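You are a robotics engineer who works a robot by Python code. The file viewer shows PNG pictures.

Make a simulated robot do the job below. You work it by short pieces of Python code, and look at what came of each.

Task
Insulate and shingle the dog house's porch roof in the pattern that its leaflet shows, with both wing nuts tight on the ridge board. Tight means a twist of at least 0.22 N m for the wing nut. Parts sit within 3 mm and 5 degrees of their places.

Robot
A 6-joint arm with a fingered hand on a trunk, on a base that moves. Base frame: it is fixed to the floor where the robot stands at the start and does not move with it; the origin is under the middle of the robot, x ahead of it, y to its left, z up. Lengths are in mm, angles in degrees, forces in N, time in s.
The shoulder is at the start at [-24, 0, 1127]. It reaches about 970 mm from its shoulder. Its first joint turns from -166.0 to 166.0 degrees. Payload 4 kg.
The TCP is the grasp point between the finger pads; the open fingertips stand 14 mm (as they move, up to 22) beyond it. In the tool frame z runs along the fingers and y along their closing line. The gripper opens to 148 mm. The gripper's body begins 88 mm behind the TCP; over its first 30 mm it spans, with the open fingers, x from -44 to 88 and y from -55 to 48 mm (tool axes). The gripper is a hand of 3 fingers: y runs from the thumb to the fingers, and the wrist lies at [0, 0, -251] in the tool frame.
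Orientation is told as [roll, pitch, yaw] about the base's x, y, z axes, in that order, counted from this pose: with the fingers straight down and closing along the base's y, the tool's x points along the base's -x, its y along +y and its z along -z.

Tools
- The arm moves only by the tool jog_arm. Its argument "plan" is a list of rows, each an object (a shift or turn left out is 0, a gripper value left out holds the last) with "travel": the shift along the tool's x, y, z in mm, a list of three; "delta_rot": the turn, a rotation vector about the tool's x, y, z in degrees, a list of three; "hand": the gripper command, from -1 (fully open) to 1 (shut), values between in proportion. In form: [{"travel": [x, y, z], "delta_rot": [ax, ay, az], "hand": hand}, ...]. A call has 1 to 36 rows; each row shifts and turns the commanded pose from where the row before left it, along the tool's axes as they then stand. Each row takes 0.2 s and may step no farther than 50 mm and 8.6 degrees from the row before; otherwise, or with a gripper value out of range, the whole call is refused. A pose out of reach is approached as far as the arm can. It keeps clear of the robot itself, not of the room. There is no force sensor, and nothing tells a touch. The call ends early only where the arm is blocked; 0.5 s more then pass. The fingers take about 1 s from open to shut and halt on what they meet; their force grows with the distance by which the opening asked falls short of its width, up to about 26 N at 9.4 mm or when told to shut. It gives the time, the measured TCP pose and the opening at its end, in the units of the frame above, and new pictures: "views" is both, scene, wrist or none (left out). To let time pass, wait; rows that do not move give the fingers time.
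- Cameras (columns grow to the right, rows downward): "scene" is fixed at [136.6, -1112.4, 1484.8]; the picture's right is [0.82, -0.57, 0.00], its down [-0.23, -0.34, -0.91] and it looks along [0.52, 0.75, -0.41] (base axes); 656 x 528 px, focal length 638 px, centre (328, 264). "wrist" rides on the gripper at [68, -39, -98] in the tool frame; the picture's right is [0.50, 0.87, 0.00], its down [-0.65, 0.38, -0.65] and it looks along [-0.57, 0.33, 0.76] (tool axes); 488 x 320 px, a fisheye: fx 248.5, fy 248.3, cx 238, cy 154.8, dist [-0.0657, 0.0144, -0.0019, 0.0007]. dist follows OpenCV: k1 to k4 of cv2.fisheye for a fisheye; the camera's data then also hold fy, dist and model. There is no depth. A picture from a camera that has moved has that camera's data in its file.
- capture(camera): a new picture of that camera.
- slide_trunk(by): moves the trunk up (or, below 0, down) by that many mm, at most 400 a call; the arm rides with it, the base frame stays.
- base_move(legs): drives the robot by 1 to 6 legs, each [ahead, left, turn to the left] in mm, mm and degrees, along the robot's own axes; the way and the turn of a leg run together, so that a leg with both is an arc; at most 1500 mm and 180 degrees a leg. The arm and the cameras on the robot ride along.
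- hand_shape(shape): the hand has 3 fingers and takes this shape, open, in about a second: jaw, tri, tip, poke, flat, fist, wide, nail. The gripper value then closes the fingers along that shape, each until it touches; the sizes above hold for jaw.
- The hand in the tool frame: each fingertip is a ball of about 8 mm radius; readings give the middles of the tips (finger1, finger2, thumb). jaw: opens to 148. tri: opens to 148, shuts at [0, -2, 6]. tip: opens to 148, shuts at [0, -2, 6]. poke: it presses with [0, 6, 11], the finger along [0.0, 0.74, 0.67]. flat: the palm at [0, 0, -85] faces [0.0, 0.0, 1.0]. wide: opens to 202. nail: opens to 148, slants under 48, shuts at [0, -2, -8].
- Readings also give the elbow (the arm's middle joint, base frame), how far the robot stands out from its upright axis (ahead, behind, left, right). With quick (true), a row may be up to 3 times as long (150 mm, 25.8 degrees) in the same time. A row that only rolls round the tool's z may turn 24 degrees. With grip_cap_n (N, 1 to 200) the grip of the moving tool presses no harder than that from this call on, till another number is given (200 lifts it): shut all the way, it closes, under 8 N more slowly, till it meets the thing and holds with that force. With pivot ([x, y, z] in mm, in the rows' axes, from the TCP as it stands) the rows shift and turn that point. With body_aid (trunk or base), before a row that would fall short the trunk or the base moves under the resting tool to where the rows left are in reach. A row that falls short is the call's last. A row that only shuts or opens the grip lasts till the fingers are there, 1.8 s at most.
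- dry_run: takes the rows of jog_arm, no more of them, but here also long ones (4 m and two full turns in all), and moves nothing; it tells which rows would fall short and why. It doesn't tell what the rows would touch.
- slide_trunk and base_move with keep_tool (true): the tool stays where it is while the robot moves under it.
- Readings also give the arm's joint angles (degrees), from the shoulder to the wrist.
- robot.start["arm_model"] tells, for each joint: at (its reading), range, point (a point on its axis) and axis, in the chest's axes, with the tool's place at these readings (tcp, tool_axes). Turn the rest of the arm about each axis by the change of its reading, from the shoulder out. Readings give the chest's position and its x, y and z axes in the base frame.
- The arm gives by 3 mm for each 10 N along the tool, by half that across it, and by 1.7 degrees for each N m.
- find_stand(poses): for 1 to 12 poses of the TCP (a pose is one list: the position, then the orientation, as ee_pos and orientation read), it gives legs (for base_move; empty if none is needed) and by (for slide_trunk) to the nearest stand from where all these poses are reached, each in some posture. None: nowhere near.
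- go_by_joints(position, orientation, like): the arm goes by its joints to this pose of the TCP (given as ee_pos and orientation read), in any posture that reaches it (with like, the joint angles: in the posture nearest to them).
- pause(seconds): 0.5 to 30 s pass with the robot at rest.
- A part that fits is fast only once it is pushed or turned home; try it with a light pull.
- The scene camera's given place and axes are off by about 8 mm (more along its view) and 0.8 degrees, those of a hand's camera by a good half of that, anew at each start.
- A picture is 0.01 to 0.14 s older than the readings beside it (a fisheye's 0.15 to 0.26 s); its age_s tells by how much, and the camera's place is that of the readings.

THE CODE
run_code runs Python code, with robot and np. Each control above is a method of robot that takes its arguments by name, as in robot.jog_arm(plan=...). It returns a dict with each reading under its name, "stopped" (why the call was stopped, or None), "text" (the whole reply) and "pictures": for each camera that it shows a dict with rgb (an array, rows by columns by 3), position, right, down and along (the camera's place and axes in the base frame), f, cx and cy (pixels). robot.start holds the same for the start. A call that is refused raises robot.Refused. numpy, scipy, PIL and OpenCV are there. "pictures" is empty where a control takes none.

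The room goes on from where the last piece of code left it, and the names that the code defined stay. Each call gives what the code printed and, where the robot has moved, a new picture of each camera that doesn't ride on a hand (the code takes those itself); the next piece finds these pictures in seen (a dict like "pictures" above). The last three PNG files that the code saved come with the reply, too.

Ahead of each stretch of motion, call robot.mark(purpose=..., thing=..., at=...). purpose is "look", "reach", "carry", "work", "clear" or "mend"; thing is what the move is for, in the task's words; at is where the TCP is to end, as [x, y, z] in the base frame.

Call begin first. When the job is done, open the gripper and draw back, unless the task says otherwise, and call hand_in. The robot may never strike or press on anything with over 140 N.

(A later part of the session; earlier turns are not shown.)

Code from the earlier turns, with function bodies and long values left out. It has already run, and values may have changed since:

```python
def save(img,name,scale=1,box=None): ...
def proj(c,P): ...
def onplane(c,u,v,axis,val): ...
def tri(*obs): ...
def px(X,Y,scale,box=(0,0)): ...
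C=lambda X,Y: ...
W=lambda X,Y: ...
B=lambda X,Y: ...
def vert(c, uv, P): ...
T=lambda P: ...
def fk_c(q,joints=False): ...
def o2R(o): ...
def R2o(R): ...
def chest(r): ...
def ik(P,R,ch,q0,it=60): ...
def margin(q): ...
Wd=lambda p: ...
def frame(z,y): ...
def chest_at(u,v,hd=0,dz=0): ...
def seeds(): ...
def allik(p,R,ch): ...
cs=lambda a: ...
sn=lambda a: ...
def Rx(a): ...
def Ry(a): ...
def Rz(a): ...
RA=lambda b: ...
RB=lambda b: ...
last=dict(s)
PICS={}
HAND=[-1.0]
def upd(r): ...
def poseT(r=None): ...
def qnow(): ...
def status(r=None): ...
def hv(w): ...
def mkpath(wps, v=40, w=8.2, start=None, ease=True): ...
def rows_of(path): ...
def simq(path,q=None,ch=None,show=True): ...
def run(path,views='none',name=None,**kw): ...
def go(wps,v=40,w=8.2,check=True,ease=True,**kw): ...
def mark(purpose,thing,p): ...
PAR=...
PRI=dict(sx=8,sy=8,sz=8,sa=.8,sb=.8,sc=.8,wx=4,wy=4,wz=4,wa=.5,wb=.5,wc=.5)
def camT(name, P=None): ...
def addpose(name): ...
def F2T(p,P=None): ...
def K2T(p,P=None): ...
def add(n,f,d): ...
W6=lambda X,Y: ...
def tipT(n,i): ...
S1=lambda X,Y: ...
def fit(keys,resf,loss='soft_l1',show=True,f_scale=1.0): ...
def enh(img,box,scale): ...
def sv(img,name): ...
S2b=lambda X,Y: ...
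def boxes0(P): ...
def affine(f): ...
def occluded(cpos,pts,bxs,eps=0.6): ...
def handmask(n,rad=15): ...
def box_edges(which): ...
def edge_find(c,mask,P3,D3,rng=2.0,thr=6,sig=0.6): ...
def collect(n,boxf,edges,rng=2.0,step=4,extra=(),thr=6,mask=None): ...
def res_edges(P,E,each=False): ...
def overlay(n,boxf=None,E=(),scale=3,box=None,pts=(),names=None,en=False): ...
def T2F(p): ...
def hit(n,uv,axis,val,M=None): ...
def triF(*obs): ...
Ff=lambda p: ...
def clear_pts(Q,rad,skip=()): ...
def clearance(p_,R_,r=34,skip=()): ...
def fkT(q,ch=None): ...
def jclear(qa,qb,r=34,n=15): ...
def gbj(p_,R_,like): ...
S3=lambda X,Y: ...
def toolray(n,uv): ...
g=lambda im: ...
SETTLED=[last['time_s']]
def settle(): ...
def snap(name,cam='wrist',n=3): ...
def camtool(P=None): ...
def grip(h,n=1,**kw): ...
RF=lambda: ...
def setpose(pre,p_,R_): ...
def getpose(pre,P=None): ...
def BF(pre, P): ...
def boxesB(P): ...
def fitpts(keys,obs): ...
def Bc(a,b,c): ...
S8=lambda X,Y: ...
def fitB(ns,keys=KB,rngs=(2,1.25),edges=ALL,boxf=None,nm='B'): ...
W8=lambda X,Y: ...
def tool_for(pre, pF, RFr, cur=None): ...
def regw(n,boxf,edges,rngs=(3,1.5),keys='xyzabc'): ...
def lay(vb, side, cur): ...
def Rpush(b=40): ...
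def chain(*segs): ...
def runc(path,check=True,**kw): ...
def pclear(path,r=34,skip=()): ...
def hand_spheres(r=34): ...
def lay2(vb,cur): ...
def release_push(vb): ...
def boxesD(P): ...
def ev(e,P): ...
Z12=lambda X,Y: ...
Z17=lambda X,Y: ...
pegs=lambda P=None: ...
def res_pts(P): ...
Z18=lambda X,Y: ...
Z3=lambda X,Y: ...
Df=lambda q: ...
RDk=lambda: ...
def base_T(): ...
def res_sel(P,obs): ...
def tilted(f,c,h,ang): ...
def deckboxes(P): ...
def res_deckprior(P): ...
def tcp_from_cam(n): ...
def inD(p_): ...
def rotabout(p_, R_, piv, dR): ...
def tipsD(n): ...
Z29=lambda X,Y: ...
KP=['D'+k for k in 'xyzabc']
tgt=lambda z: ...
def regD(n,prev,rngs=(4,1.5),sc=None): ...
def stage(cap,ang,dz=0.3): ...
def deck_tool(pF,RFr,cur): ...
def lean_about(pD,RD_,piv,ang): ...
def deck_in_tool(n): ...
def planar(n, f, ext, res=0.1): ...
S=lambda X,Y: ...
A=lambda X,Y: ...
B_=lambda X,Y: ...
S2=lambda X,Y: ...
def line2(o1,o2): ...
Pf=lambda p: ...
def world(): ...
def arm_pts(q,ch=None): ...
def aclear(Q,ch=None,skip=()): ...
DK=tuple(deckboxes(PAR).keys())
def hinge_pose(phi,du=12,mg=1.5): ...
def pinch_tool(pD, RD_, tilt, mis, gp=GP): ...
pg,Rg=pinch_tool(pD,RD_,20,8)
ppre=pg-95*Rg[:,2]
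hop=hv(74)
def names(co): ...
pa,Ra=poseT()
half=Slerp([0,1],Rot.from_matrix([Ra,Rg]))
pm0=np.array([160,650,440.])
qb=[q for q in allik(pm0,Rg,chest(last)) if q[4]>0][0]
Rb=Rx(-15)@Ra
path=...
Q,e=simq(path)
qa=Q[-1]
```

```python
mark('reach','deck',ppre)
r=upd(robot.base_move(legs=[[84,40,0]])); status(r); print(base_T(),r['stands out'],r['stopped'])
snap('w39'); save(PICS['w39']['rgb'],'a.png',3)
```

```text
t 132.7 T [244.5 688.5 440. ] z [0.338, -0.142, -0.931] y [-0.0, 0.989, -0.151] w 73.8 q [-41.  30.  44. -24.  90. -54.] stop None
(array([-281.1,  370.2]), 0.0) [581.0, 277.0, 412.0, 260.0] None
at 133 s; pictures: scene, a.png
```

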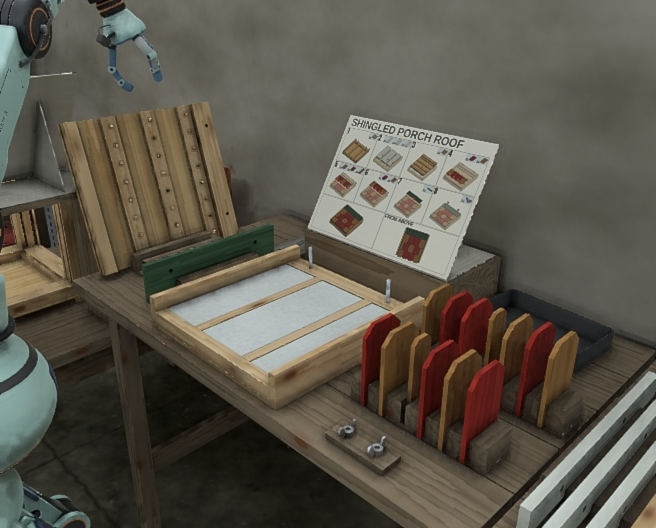

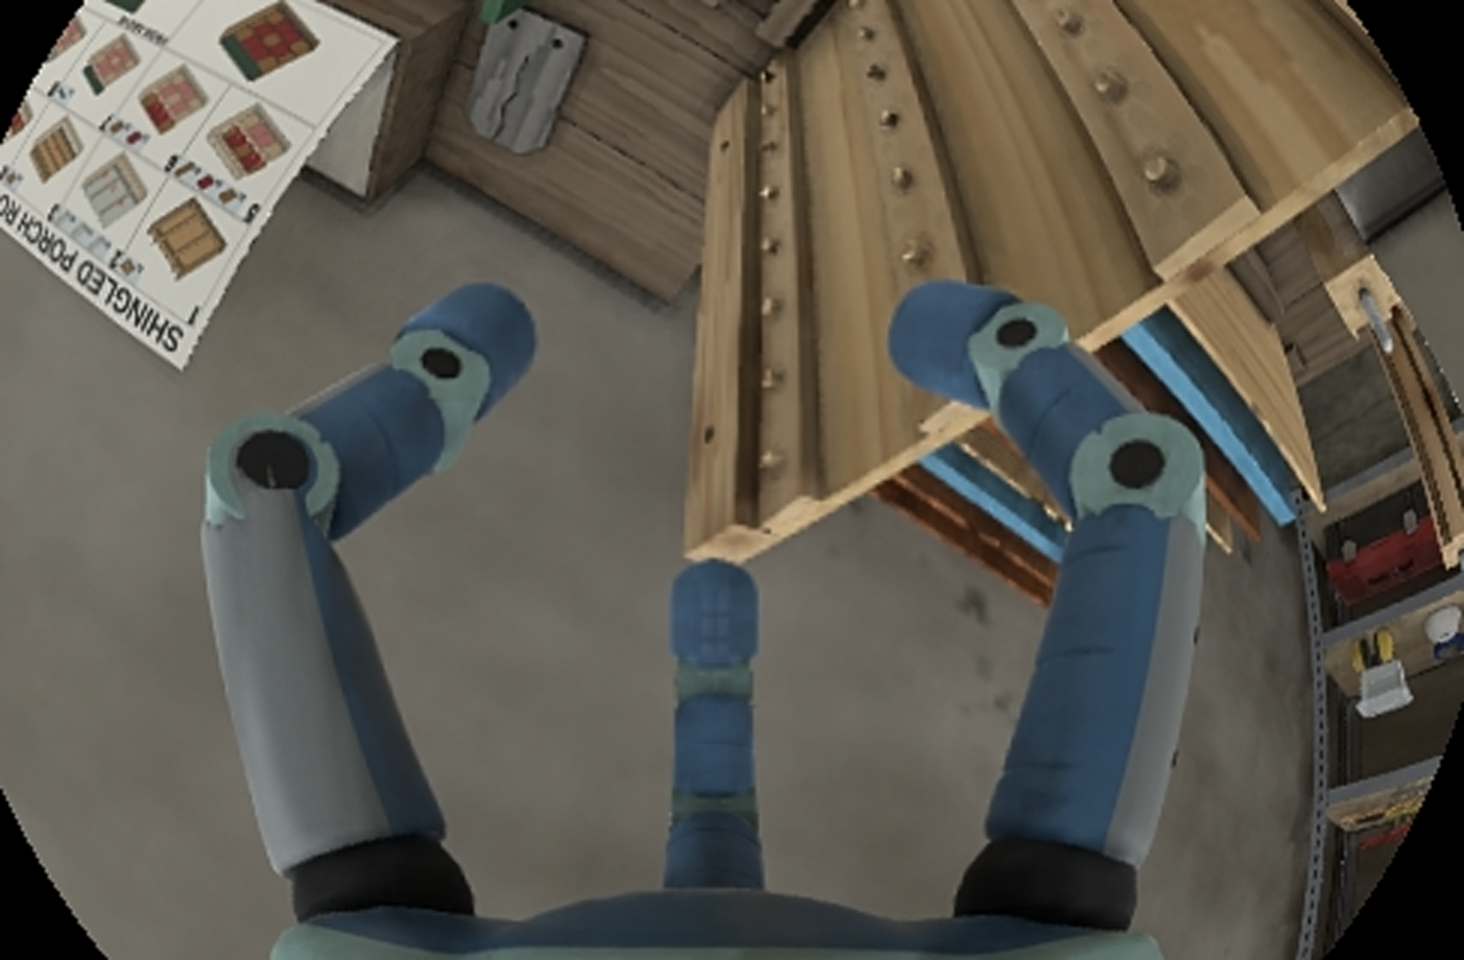

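```python
for n in('w38','w39'): addpose(n)
print('tan',triF(('w38',W(1268,557)),('w39',W(1322,510))))
print('blue',triF(('w38',W(1230,572)),('w39',W(1287,524))))
print('brown',triF(('w38',W(1208,585)),('w39',W(1257,540))))
P,_=triF(('w38',W(1268,557)),('w39',W(1322,510)))
print([hit('w39',W(*xy),2,P[2]).round() for xy in[(1170,303),(1125,335),(925,460),(870,492),(1045,605)]])
EDD3={'eave':'v01 v11 u11','bat0':'v01 v11 u11','bat1':'v01 v11 u11','bat2':'v01 v11 u11','kb':'v01 v11 u11','sheet':'u10 u11'}
def reg(n,boxf,ed,prev=None,rngs=(4,1.5),thr=4):
    addpose(n)
    for x in 'xyz': PRI[n+'_'+x]=3; PAR[n+'_'+x]=PAR[prev+'_'+x] if prev else 0.
    for x in 'abc': PRI[n+'_'+x]=.5; PAR[n+'_'+x]=PAR[prev+'_'+x] if prev else 0.
    for rng in rngs:
        E=collect(n,boxf,ed,rng,thr=thr); fit([n+'_'+x for x in 'xyzabc'],lambda P:res_edges(P,E),show=False)
    r=np.concatenate(res_edges(PAR,E,True)); print(n,'n',len(r),'rms',round(float(r.std()),2),'corr',[round(PAR[n+'_'+x],2) for x in 'xyzabc']); return E
E=reg('w39',deckboxes,EDD3,'w29')
sv(overlay('w39',deckboxes,E,pts=pegs()),'a.png')
```

```text
tan (array([ 234.4, 1270.2,  114.7]), [0.5, 0.5])
blue (array([ 261.1, 1215.7,  148.6]), [0.9, 0.9])
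brown (array([ 310.3, 1263.1,  121.6]), [1.0, 1.0])
[array([239., 968., 115.]), array([284., 971., 115.]), array([507., 974., 115.]), array([584., 975., 115.]), array([ 576., 1240.,  115.])]
w39 n 315 rms 0.27 corr [3.27, 0.17, 0.43, 0.02, 0.31, 0.12]
at 133 s; pictures: a.png
```

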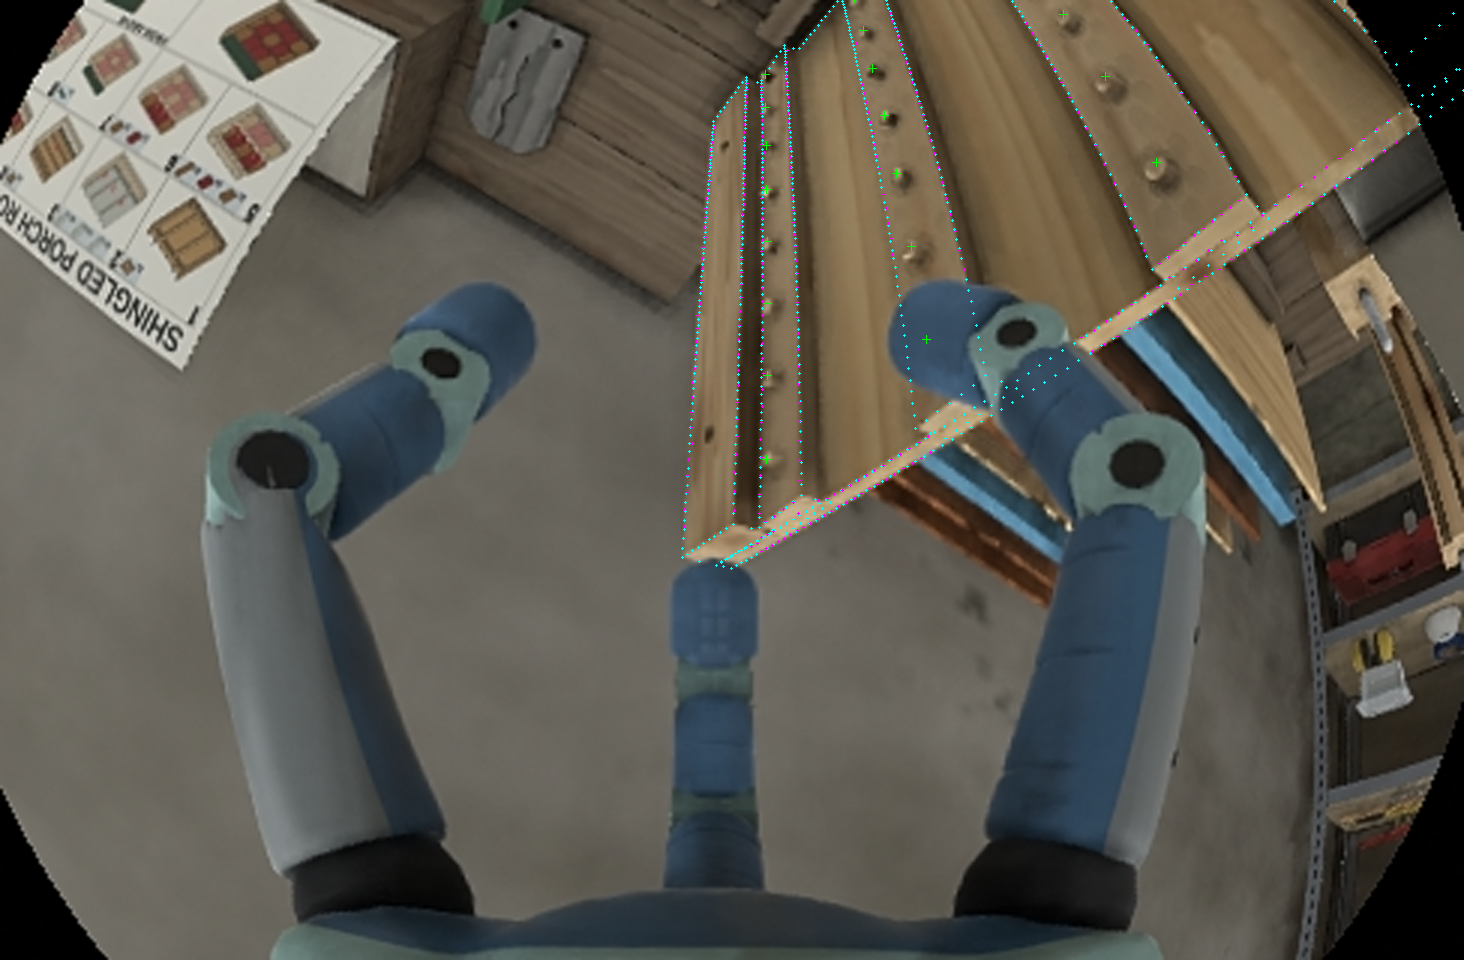

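```python
OFF=np.array([PAR['w39_'+x] for x in 'xyz'])
path=chain(([(ppre-OFF+[0,-25,12],Rg),(ppre-OFF+Rg[:,2]*15,Rg)],35,8),([(pg-OFF,Rg)],18,8))
print([clearance(p_+OFF,R_,45)[:2] for p_,R_,h in path]); Q,e=simq(path); print(aclear(Q))
assert min(clearance(p_+OFF,R_,45)[0] for p_,R_,h in path)>2
mark('reach','deck',pg); runc(path)
snap('w40'); E=reg('w40',deckboxes,EDD3,'w39'); sv(overlay('w40',deckboxes,E,pts=pegs()),'a.png'); print(tipsD('w40'),inD(tcp_from_cam('w40')[0]))
```

```text
[(85.2, 'panel'), (60.7, 'panel'), (44.9, 'panel'), (31.4, 'sheet'), (17.4, 'sheet'), (7.0, 'sheet'), (6.6, 'sheet'), (5.9, 'sheet'), (6.9, 'sheet'), (7.4, 'sheet')]
rows 9 err 0.1 margin 20 max dq [2. 4. 5. 1. 4. 2.] end [-44.  44.  42. -25.  81. -46.]
(34.4, 'panel', 12)
rows 9 err 0.1 margin 20 max dq [2. 4. 5. 1. 4. 2.] end [-44.  44.  42. -25.  81. -46.]
t 135.4 T [271.6 776.1 305. ] z [0.335, -0.147, -0.931] y [0.006, 0.988, -0.154] w 73.8 q [-44.  45.  40. -25.  82. -46.] stop None
w40 n 375 rms 0.47 corr [2.01, 0.83, 1.06, 0.03, 0.16, 0.18]
[array([177.4, 310.4, -22.4]), array([251.1, 335.7, -21.3]), array([214.1, 313.2,  45.7])] [212.  325.7   1. ]
at 136 s; pictures: scene, a.png
```

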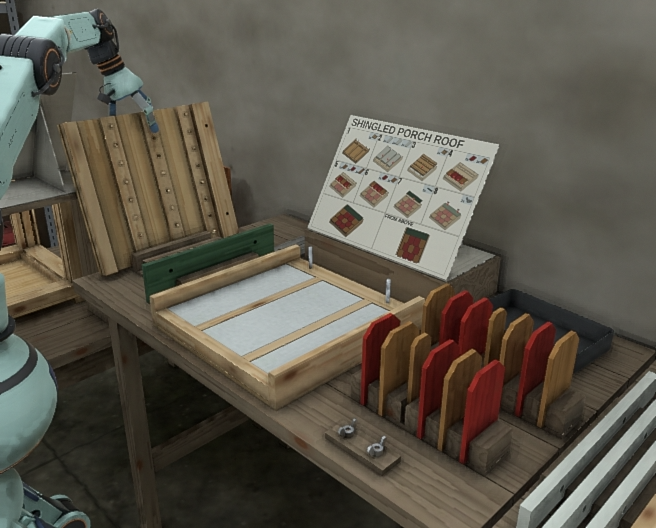

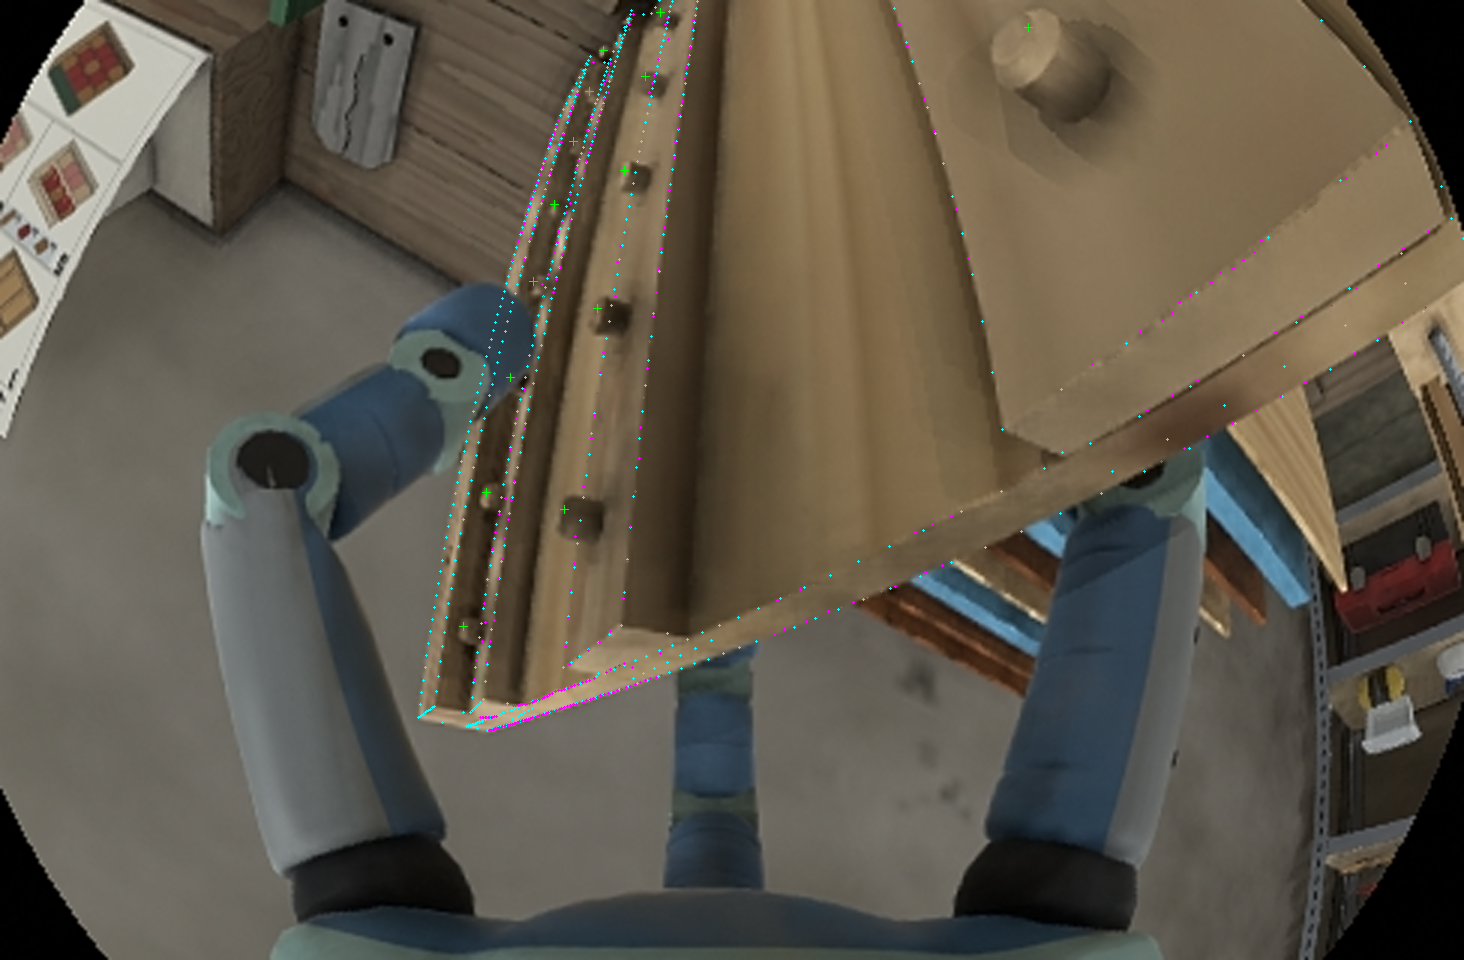

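```python
pa,Ra=poseT(); d=RDk()@np.array([1.5,0,4.0])
mark('reach','deck',pa+d)
run([(pa,Ra,HAND[0]),(pa+d,Ra,hv(50))]); grip(1.0)
snap('w41'); save(PICS['w41']['rgb'],'a.png',3); print(last['fingertips'],last['width'])
```

```text
t 136.6 T [273.3 772.1 306.3] z [0.336, -0.147, -0.931] y [0.004, 0.988, -0.154] w 52.0 q [-44.  44.  41. -25.  81. -46.] stop None
t 138.1 T [273.4 772.4 306.3] z [0.336, -0.147, -0.931] y [0.004, 0.988, -0.154] w 23.2 q [-44.  44.  41. -25.  81. -46.] stop None
[[17.7, 10.4, 5.8], [-13.6, 9.7, 7.5], [0.5, -22.9, 5.5]]
[[17.7, 10.4, 5.8], [-8.1, 7.1, 8.1], [0.0, -24.2, 6.9]] 19.6
at 139 s; pictures: scene, a.png
```

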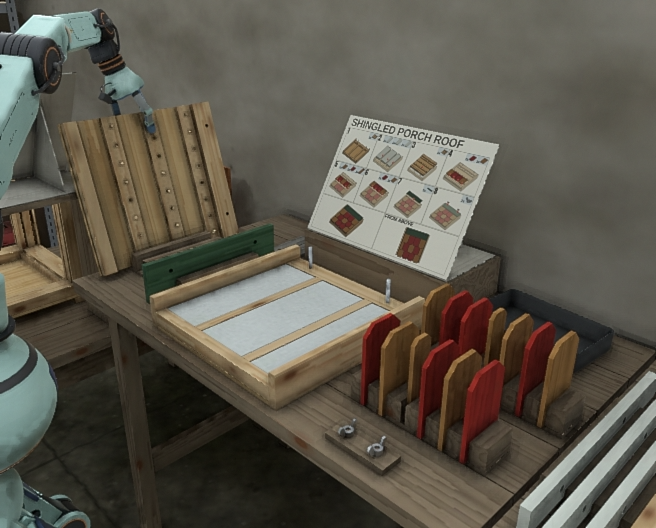

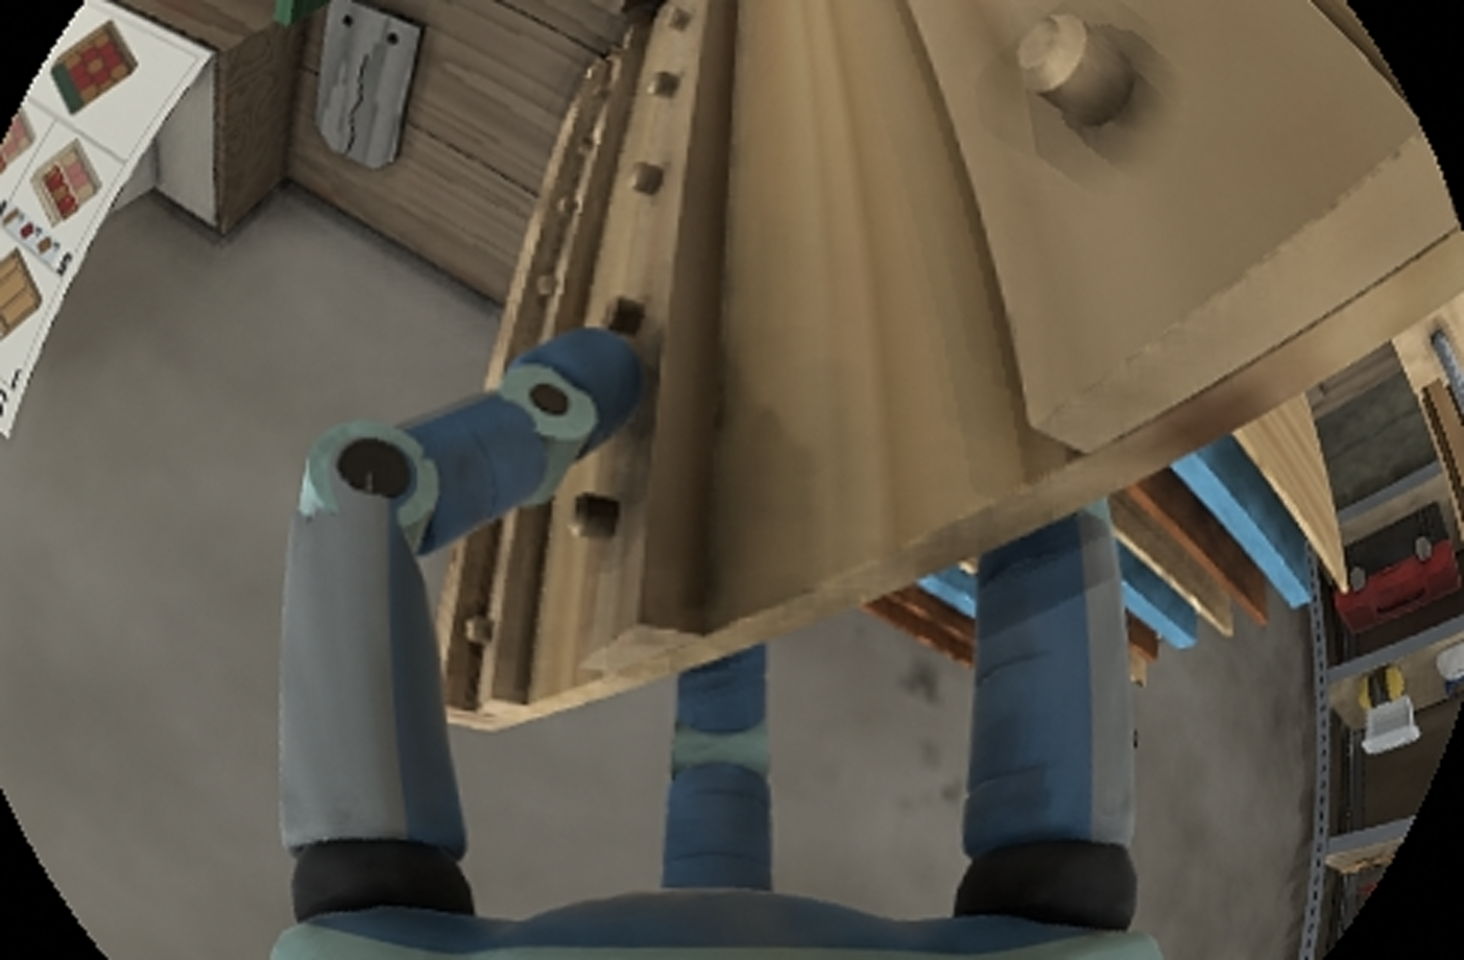

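```python
upd(robot.pause(seconds=1.0)); SETTLED[0]=last['time_s']; status(); print(last['fingertips'])
snap('w42'); addpose('w42')
for x in 'xyzabc': PAR['w42_'+x]=PAR['w40_'+x]
DL0=getpose('D')
def fitD(ns,ed=EDD3,rngs=(3,1.5),thr=4,keys=KP):
    for rng in rngs:
        E=sum([collect(n,deckboxes,ed,rng,thr=thr) for n in ns],[]); fit(keys,lambda P:res_edges(P,E),show=rng==rngs[-1])
    r=np.concatenate(res_edges(PAR,E,True)); print('n',len(r),'rms',round(float(r.std()),2)); return E
E=fitD(['w42']); sv(overlay('w42',deckboxes,E),'a.png'); print(tipsD('w42'))
```

```text
t 139.6 T [273.7 772.3 305.2] z [0.337, -0.149, -0.93] y [0.007, 0.988, -0.156] w 20.0 q [-44.  44.  41. -25.  82. -46.] stop None
[[9.0, 8.1, 2.4], [-2.0, 8.1, 3.9], [-0.1, -20.9, 4.4]]
Dx=25.62±0.43 Dy=686.24±0.53 Dz=0.87±0.36 Da=73.45±0.05 Db=0.10±0.07 Dc=0.86±0.06
n 364 rms 0.44
[array([206.6, 320.6,  -5.8]), array([217.4, 322.9,  -5.4]), array([215.8, 317.9,  23.2])]
at 140 s; pictures: scene, a.png
```

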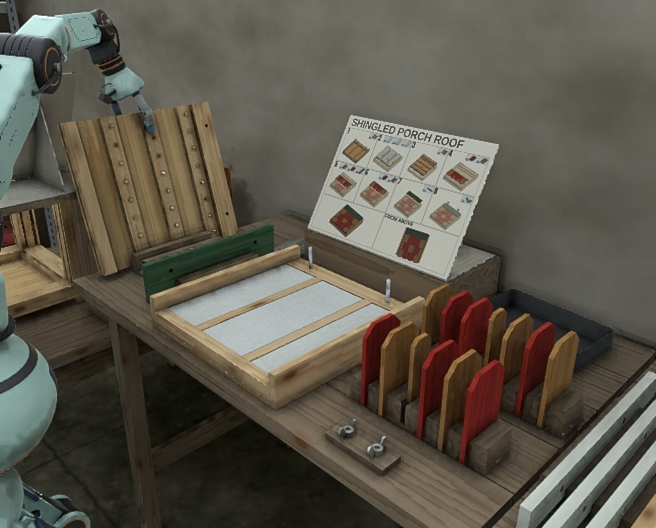

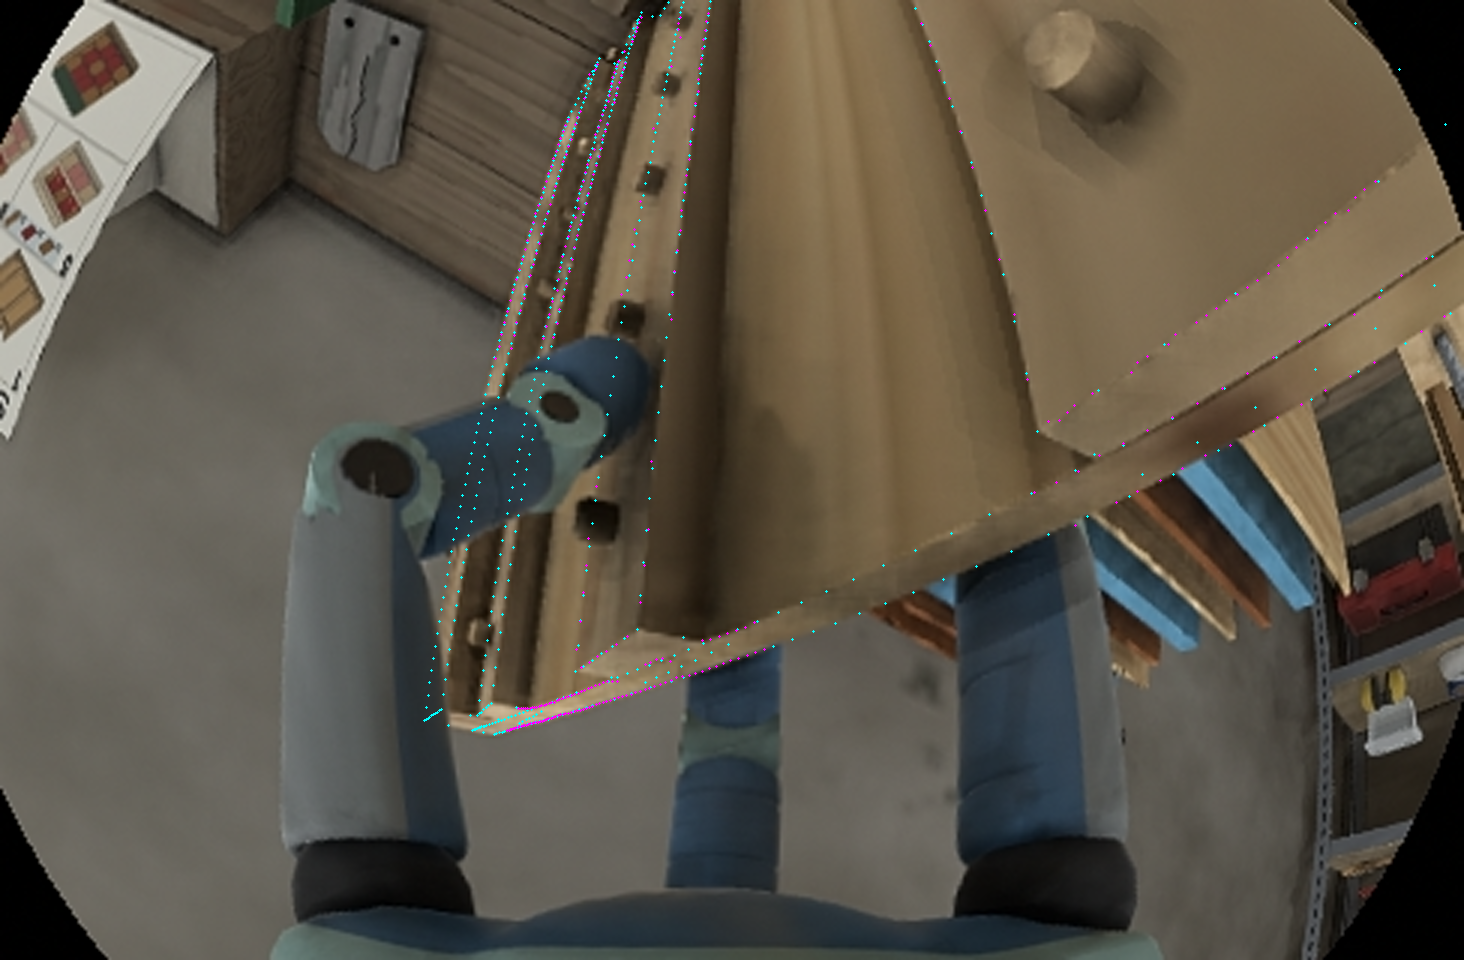

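```python
OFF=np.array([PAR['w42_'+x] for x in 'xyz'])
TP=np.array([1.7,-6.4,3.8]); pc,Rc=tcp_from_cam('w42'); GP=inD(pc+Rc@TP); print(GP)
def ptool(pD,RD_,tilt,mis):
    R_=RF()@RD_@Rx(mis)@frame([sn(tilt),-cs(tilt),0],[0,0,-1]); return F2T(pD+RD_@GP)-R_@TP-OFF,R_
pD,RD_=getpose('D'); print(ptool(pD,RD_,20,8),poseT())
wps=[]
for s in(.25,.5,.75,1):
    wps.append(ptool(pD+s*np.array([0,8.5,0.5]),Rz(.86)@Rx(73.45+16.55*s),20,8*(1-s)))
pl=ptool(pD+[0,8.5,20],Rz(.86)@Rx(90),20,0)
path=chain((wps,13,8),([pl],7,8)); mark('carry','deck',pl[0]); runc(path)
upd(robot.pause(seconds=0.5)); SETTLED[0]=last['time_s']
snap('w43'); snap('s43','scene'); print(last['fingertips'])
def followD(n,prev):
    # the deck rides with the tool from picture prev to picture n
    pt,Rt_=deck_in_tool(prev); addpose(n)
    for x in 'xyzabc': PAR[n+'_'+x]=PAR[prev+'_'+x]
    pc,Rc=tcp_from_cam(n); return T2F(pc+Rc@pt),RF().T@Rc@Rt_
p1,R1=followD('w43','w42'); gpF=p1+R1@GP; R1=Rz(.86)@Rx(90); setpose('D',gpF-R1@GP,R1)
sv(overlay('w43',deckboxes),'a.png'); sv(overlay('s43',deckboxes,scale=4,box=(0,30,300,330)),'b.png')
```

```text
[213.9 319.8   8.8]
(array([272.7, 771.9, 305. ]), array([[-0.9,  0. ,  0.3],
       [-0. ,  1. , -0.1],
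       [-0.3, -0.1, -0.9]])) (array([273.7, 772.3, 305.2]), array([[-0.9,  0. ,  0.3],
       [-0. ,  1. , -0.1],
       [-0.3, -0.2, -0.9]]))
rows 10 err 0.1 margin 34 max dq [1. 4. 6. 1. 4. 1.] end [-35.  27.  66. -17.  66. -51.]
t 142.1 T [271.2 687.9 339.3] z [0.342, 0.005, -0.94] y [-0.002, 1.0, 0.005] w 19.4 q [-35.  26.  66. -17.  65. -51.] stop None
[[8.3, 6.0, 2.4], [-1.8, 5.9, 3.8], [-0.1, -22.9, 5.6]]
at 143 s; pictures: scene, a.png, b.png
```

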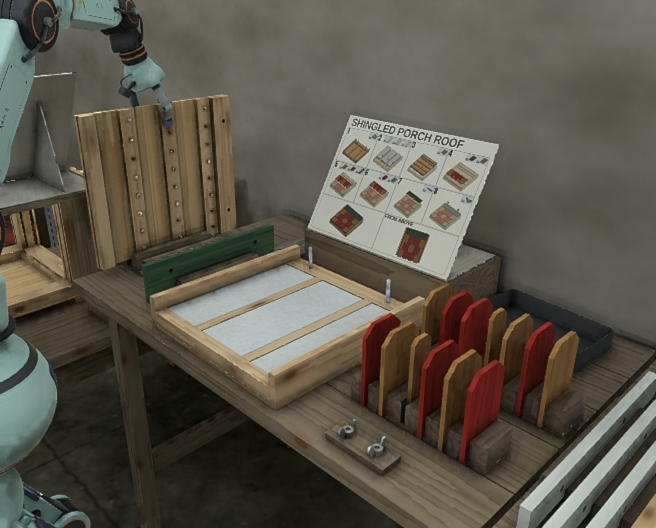

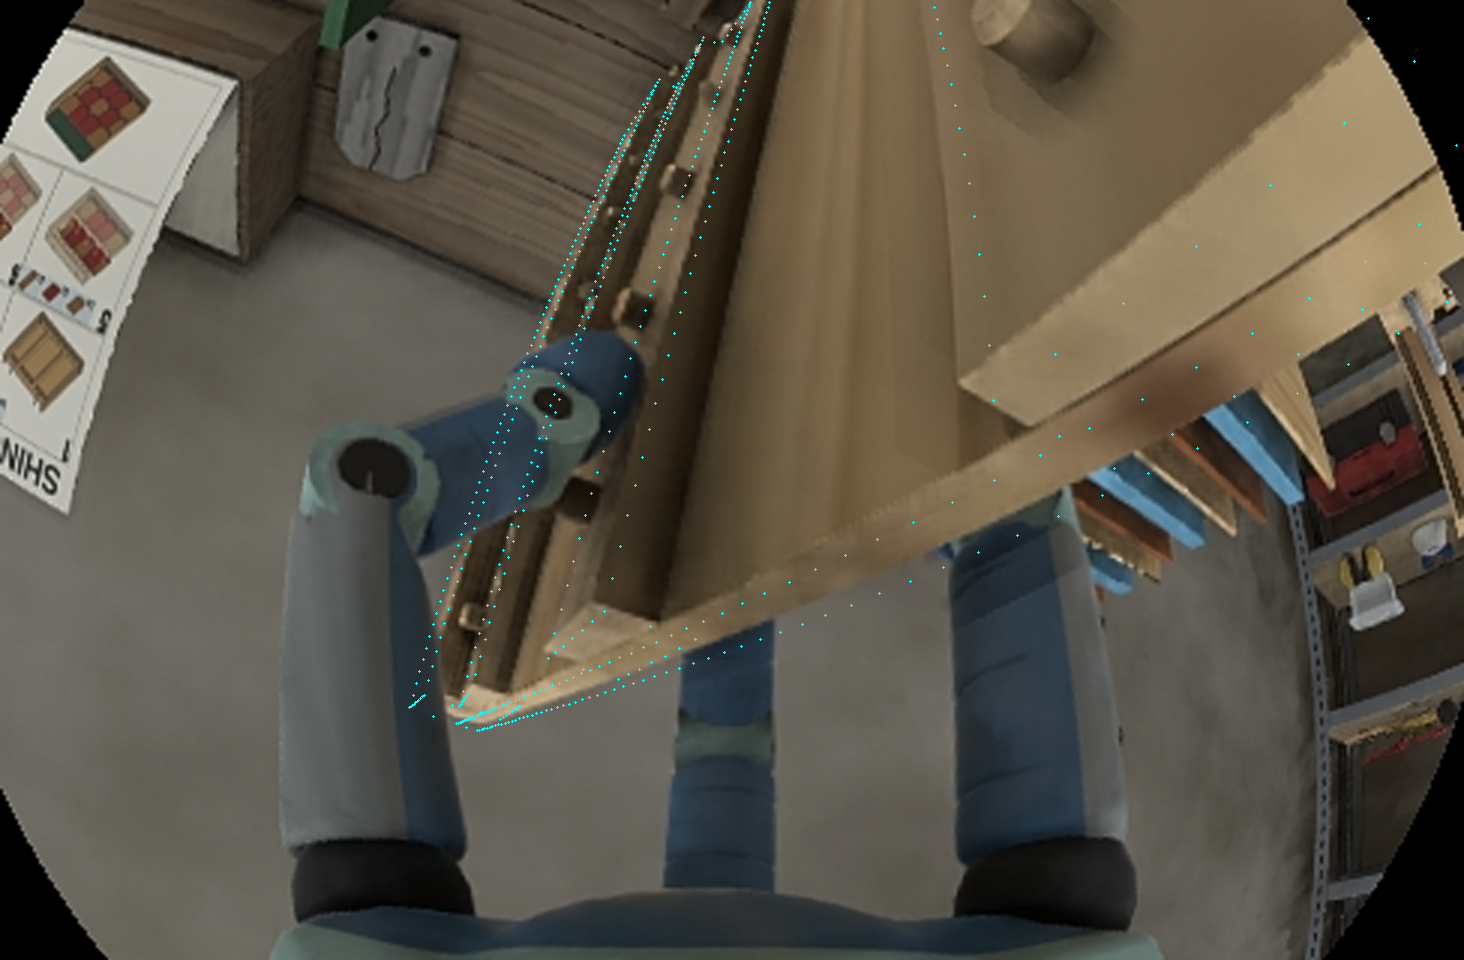

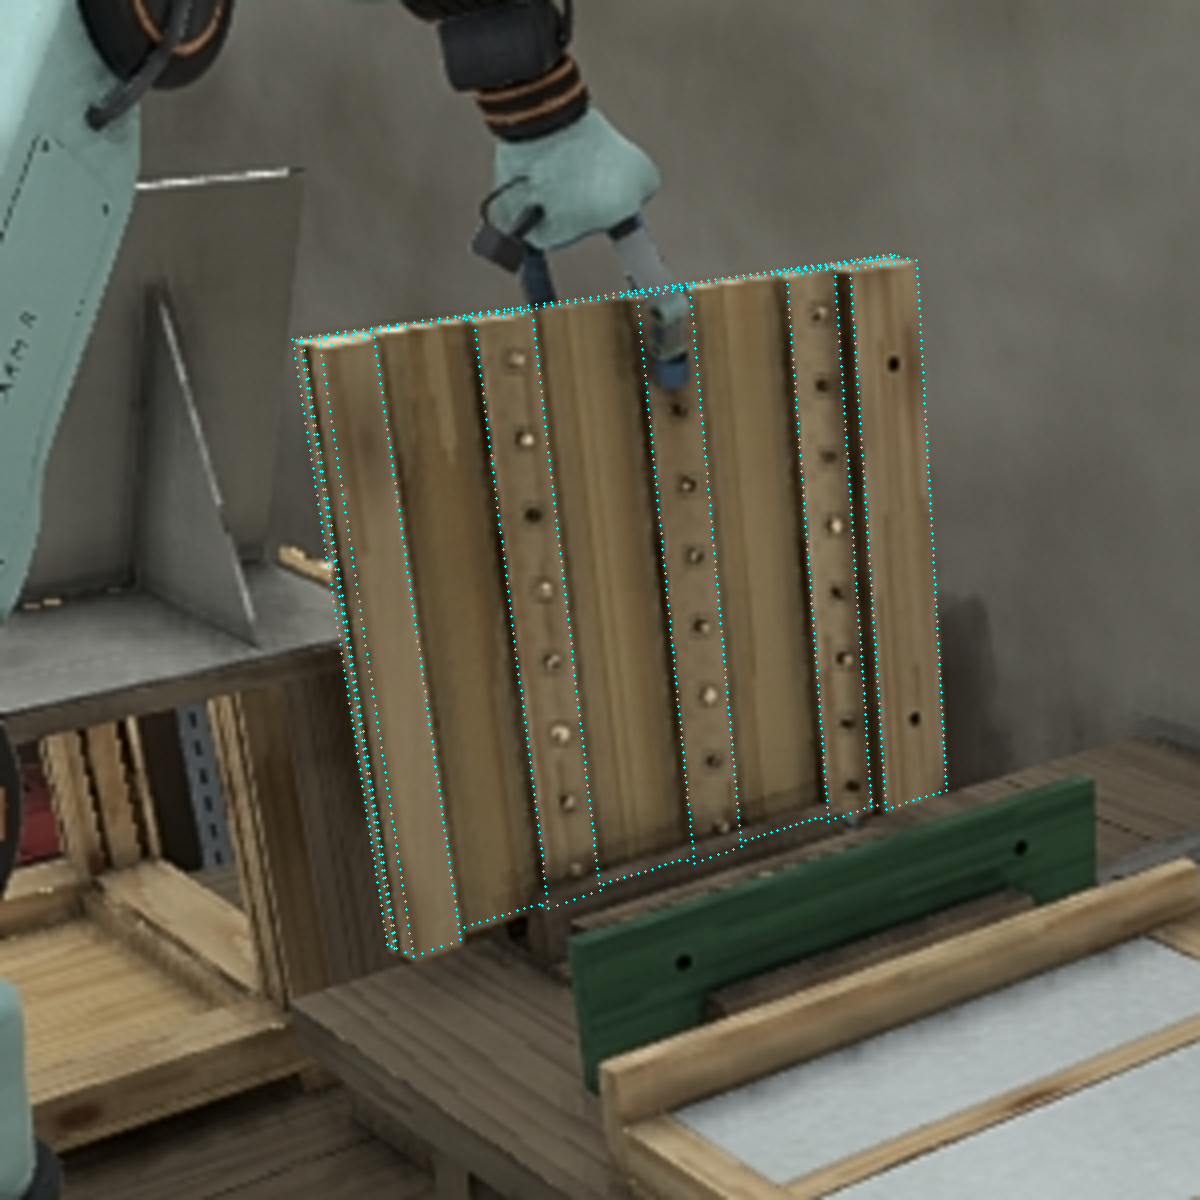

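```python
PAR['Dy']-=2.5; PAR['Dz']-=1.5
E=fitD(['w43','s43'],rngs=(8,4,2,1.5)); sv(overlay('w43',deckboxes,E),'a.png'); print(tipsD('w43'))
```

```text
Dx=23.06±0.23 Dy=692.80±0.39 Dz=21.49±0.12 Da=90.11±0.05 Db=0.40±0.04 Dc=1.45±0.04
n 719 rms 0.52
[array([206.6, 320.3,  -5.2]), array([216.5, 322.5,  -5.1]), array([215.4, 320.1,  23.7])]
at 143 s; pictures: a.png
```

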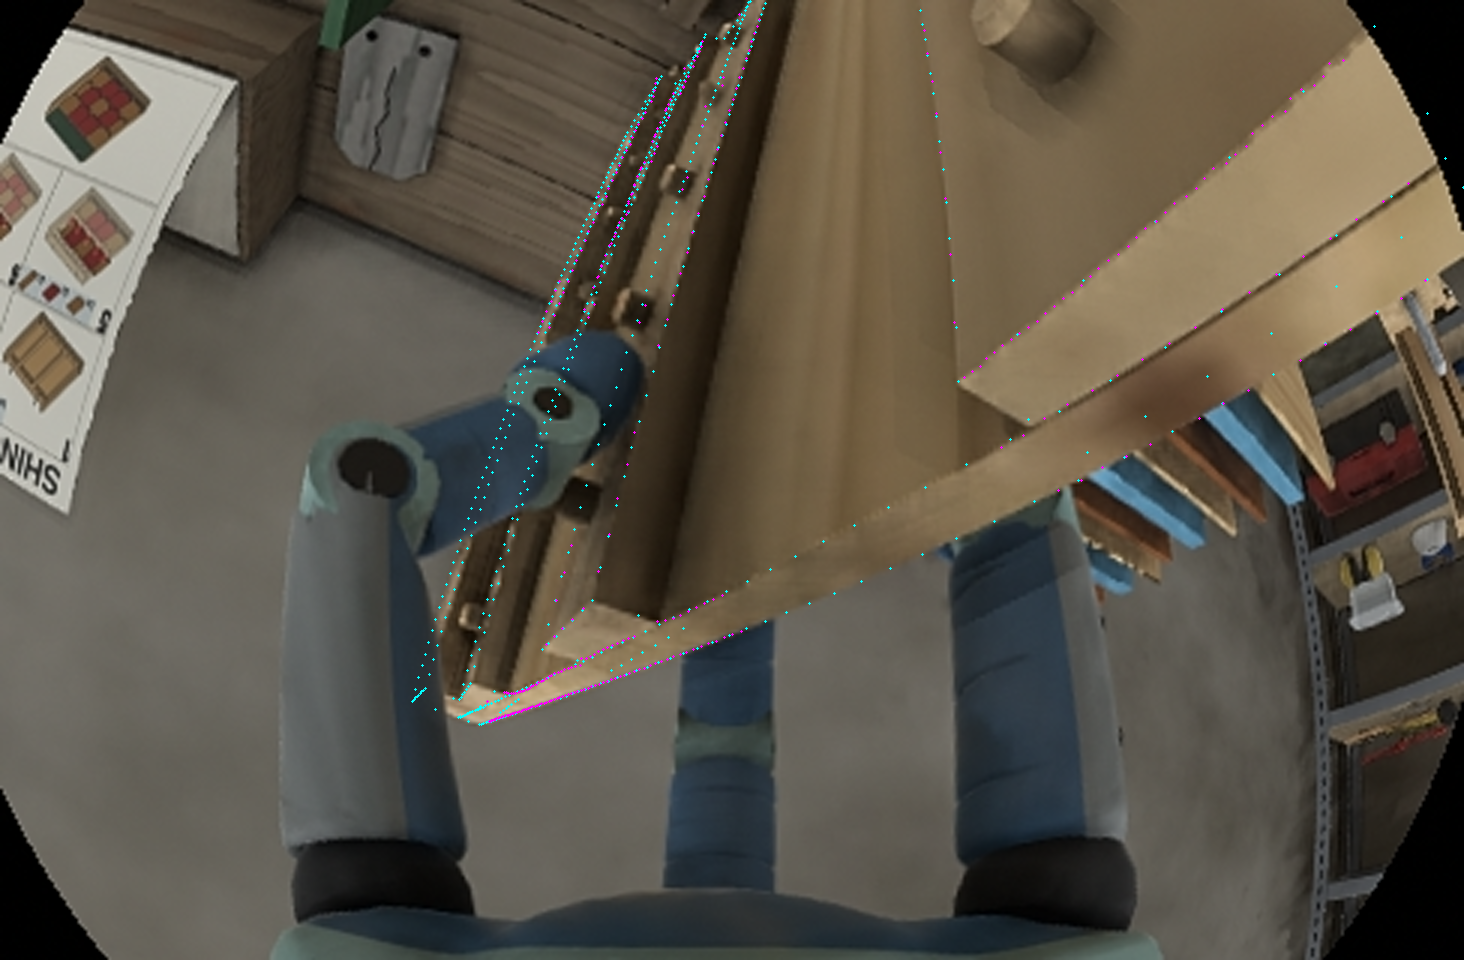

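```python
def smooth(wps,n,start=None,ramp=5,v=40,w=8.2):
    fine=mkpath(wps,v/40.,w/40.,start=start,ease=False); m=len(fine)-1
    k=np.arange(n)+.5; wt=np.minimum(1,np.minimum(k,n-k)/ramp); wt=np.sin(wt*np.pi/2)**1.5
    return [fine[int(round(i))] for i in np.r_[0,np.cumsum(wt)]/wt.sum()*m]
cur=poseT(); pD,RD_=getpose('D')
def hang(p,yaw=0):
    Rn=Rz(yaw-PAR['Dc'])@RD_; return tool_for('D',np.array(p,float),Rn,cur)
wps=[hang([23,692,70],1.3),hang([22,670,112],1.2),hang([21,600,122],1),hang([15,170,122],0),hang([14.4,85,115],0),hang([14.4,60,90],0),hang([14.4,55,50],0)]
path=smooth(wps,34); Q,e=simq(path); print(max(np.linalg.norm(a[0]-b[0]) for a,b in zip(path[:-1],path[1:])),aclear(Q,skip=DK))
for p_,R_,_ in path[::2]:
    dR=R_@cur[1].T; print(T2F(p_+dR@(F2T(pD)-cur[0])).round(),end=' ')
```

```text
rows 34 err 0.1 margin 36 max dq [4. 3. 4. 2. 4. 4.] end [  38.   25.   64.   17.   70. -129.]
25.989610510451353 (117.2, 'panel', 13)
[ 23. 693.  21.] [ 23. 693.  31.] [ 23. 692.  68.] [ 22. 670. 112.] [ 21. 619. 121.] [ 21. 568. 122.] [ 20. 517. 122.] [ 19. 466. 122.] [ 18. 414. 122.] [ 17. 363. 122.] [ 17. 311. 122.] [ 16. 260. 122.] [ 15. 209. 122.] [ 15. 157. 122.] [ 14. 106. 118.] [14. 63. 96.] [14. 55. 60.] [14. 55. 50.]
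at 143 s; pictures: none, as the robot has not moved
```

```python
wps=[hang([23,692,70],1.3),hang([22,670,112],1.2),hang([21,600,122],1),hang([15,170,120],0),hang([14.4,85,110],0),hang([14.4,58,92],0)]
path=smooth(wps,33,ramp=6); mark('carry','deck',path[-1][0]); runc(path)
upd(robot.pause(seconds=0.5)); SETTLED[0]=last['time_s']
snap('w44'); snap('s44','scene'); print(last['fingertips'])
setpose('D',*followD('w44','w43')); print(getpose('D')[0])
sv(overlay('w44',boxesD),'a.png'); sv(overlay('s44',boxesD,scale=3,box=(100,0,520,430)),'b.png')
```

```text
rows 33 err 0.2 margin 37 max dq [4. 3. 4. 2. 4. 4.] end [  38.   25.   56.   17.   76. -127.]
t 150.2 T [251.6  48.2 412.5] z [0.34, -0.007, -0.94] y [0.028, 1.0, 0.003] w 18.9 q [  38.   25.   56.   16.   77. -127.] stop None
[[4.5, 7.2, 0.7], [-4.8, 6.1, 5.9], [0.1, -21.7, 5.0]]
[12.4 54.6 95.1]
at 151 s; pictures: scene, a.png, b.png
```

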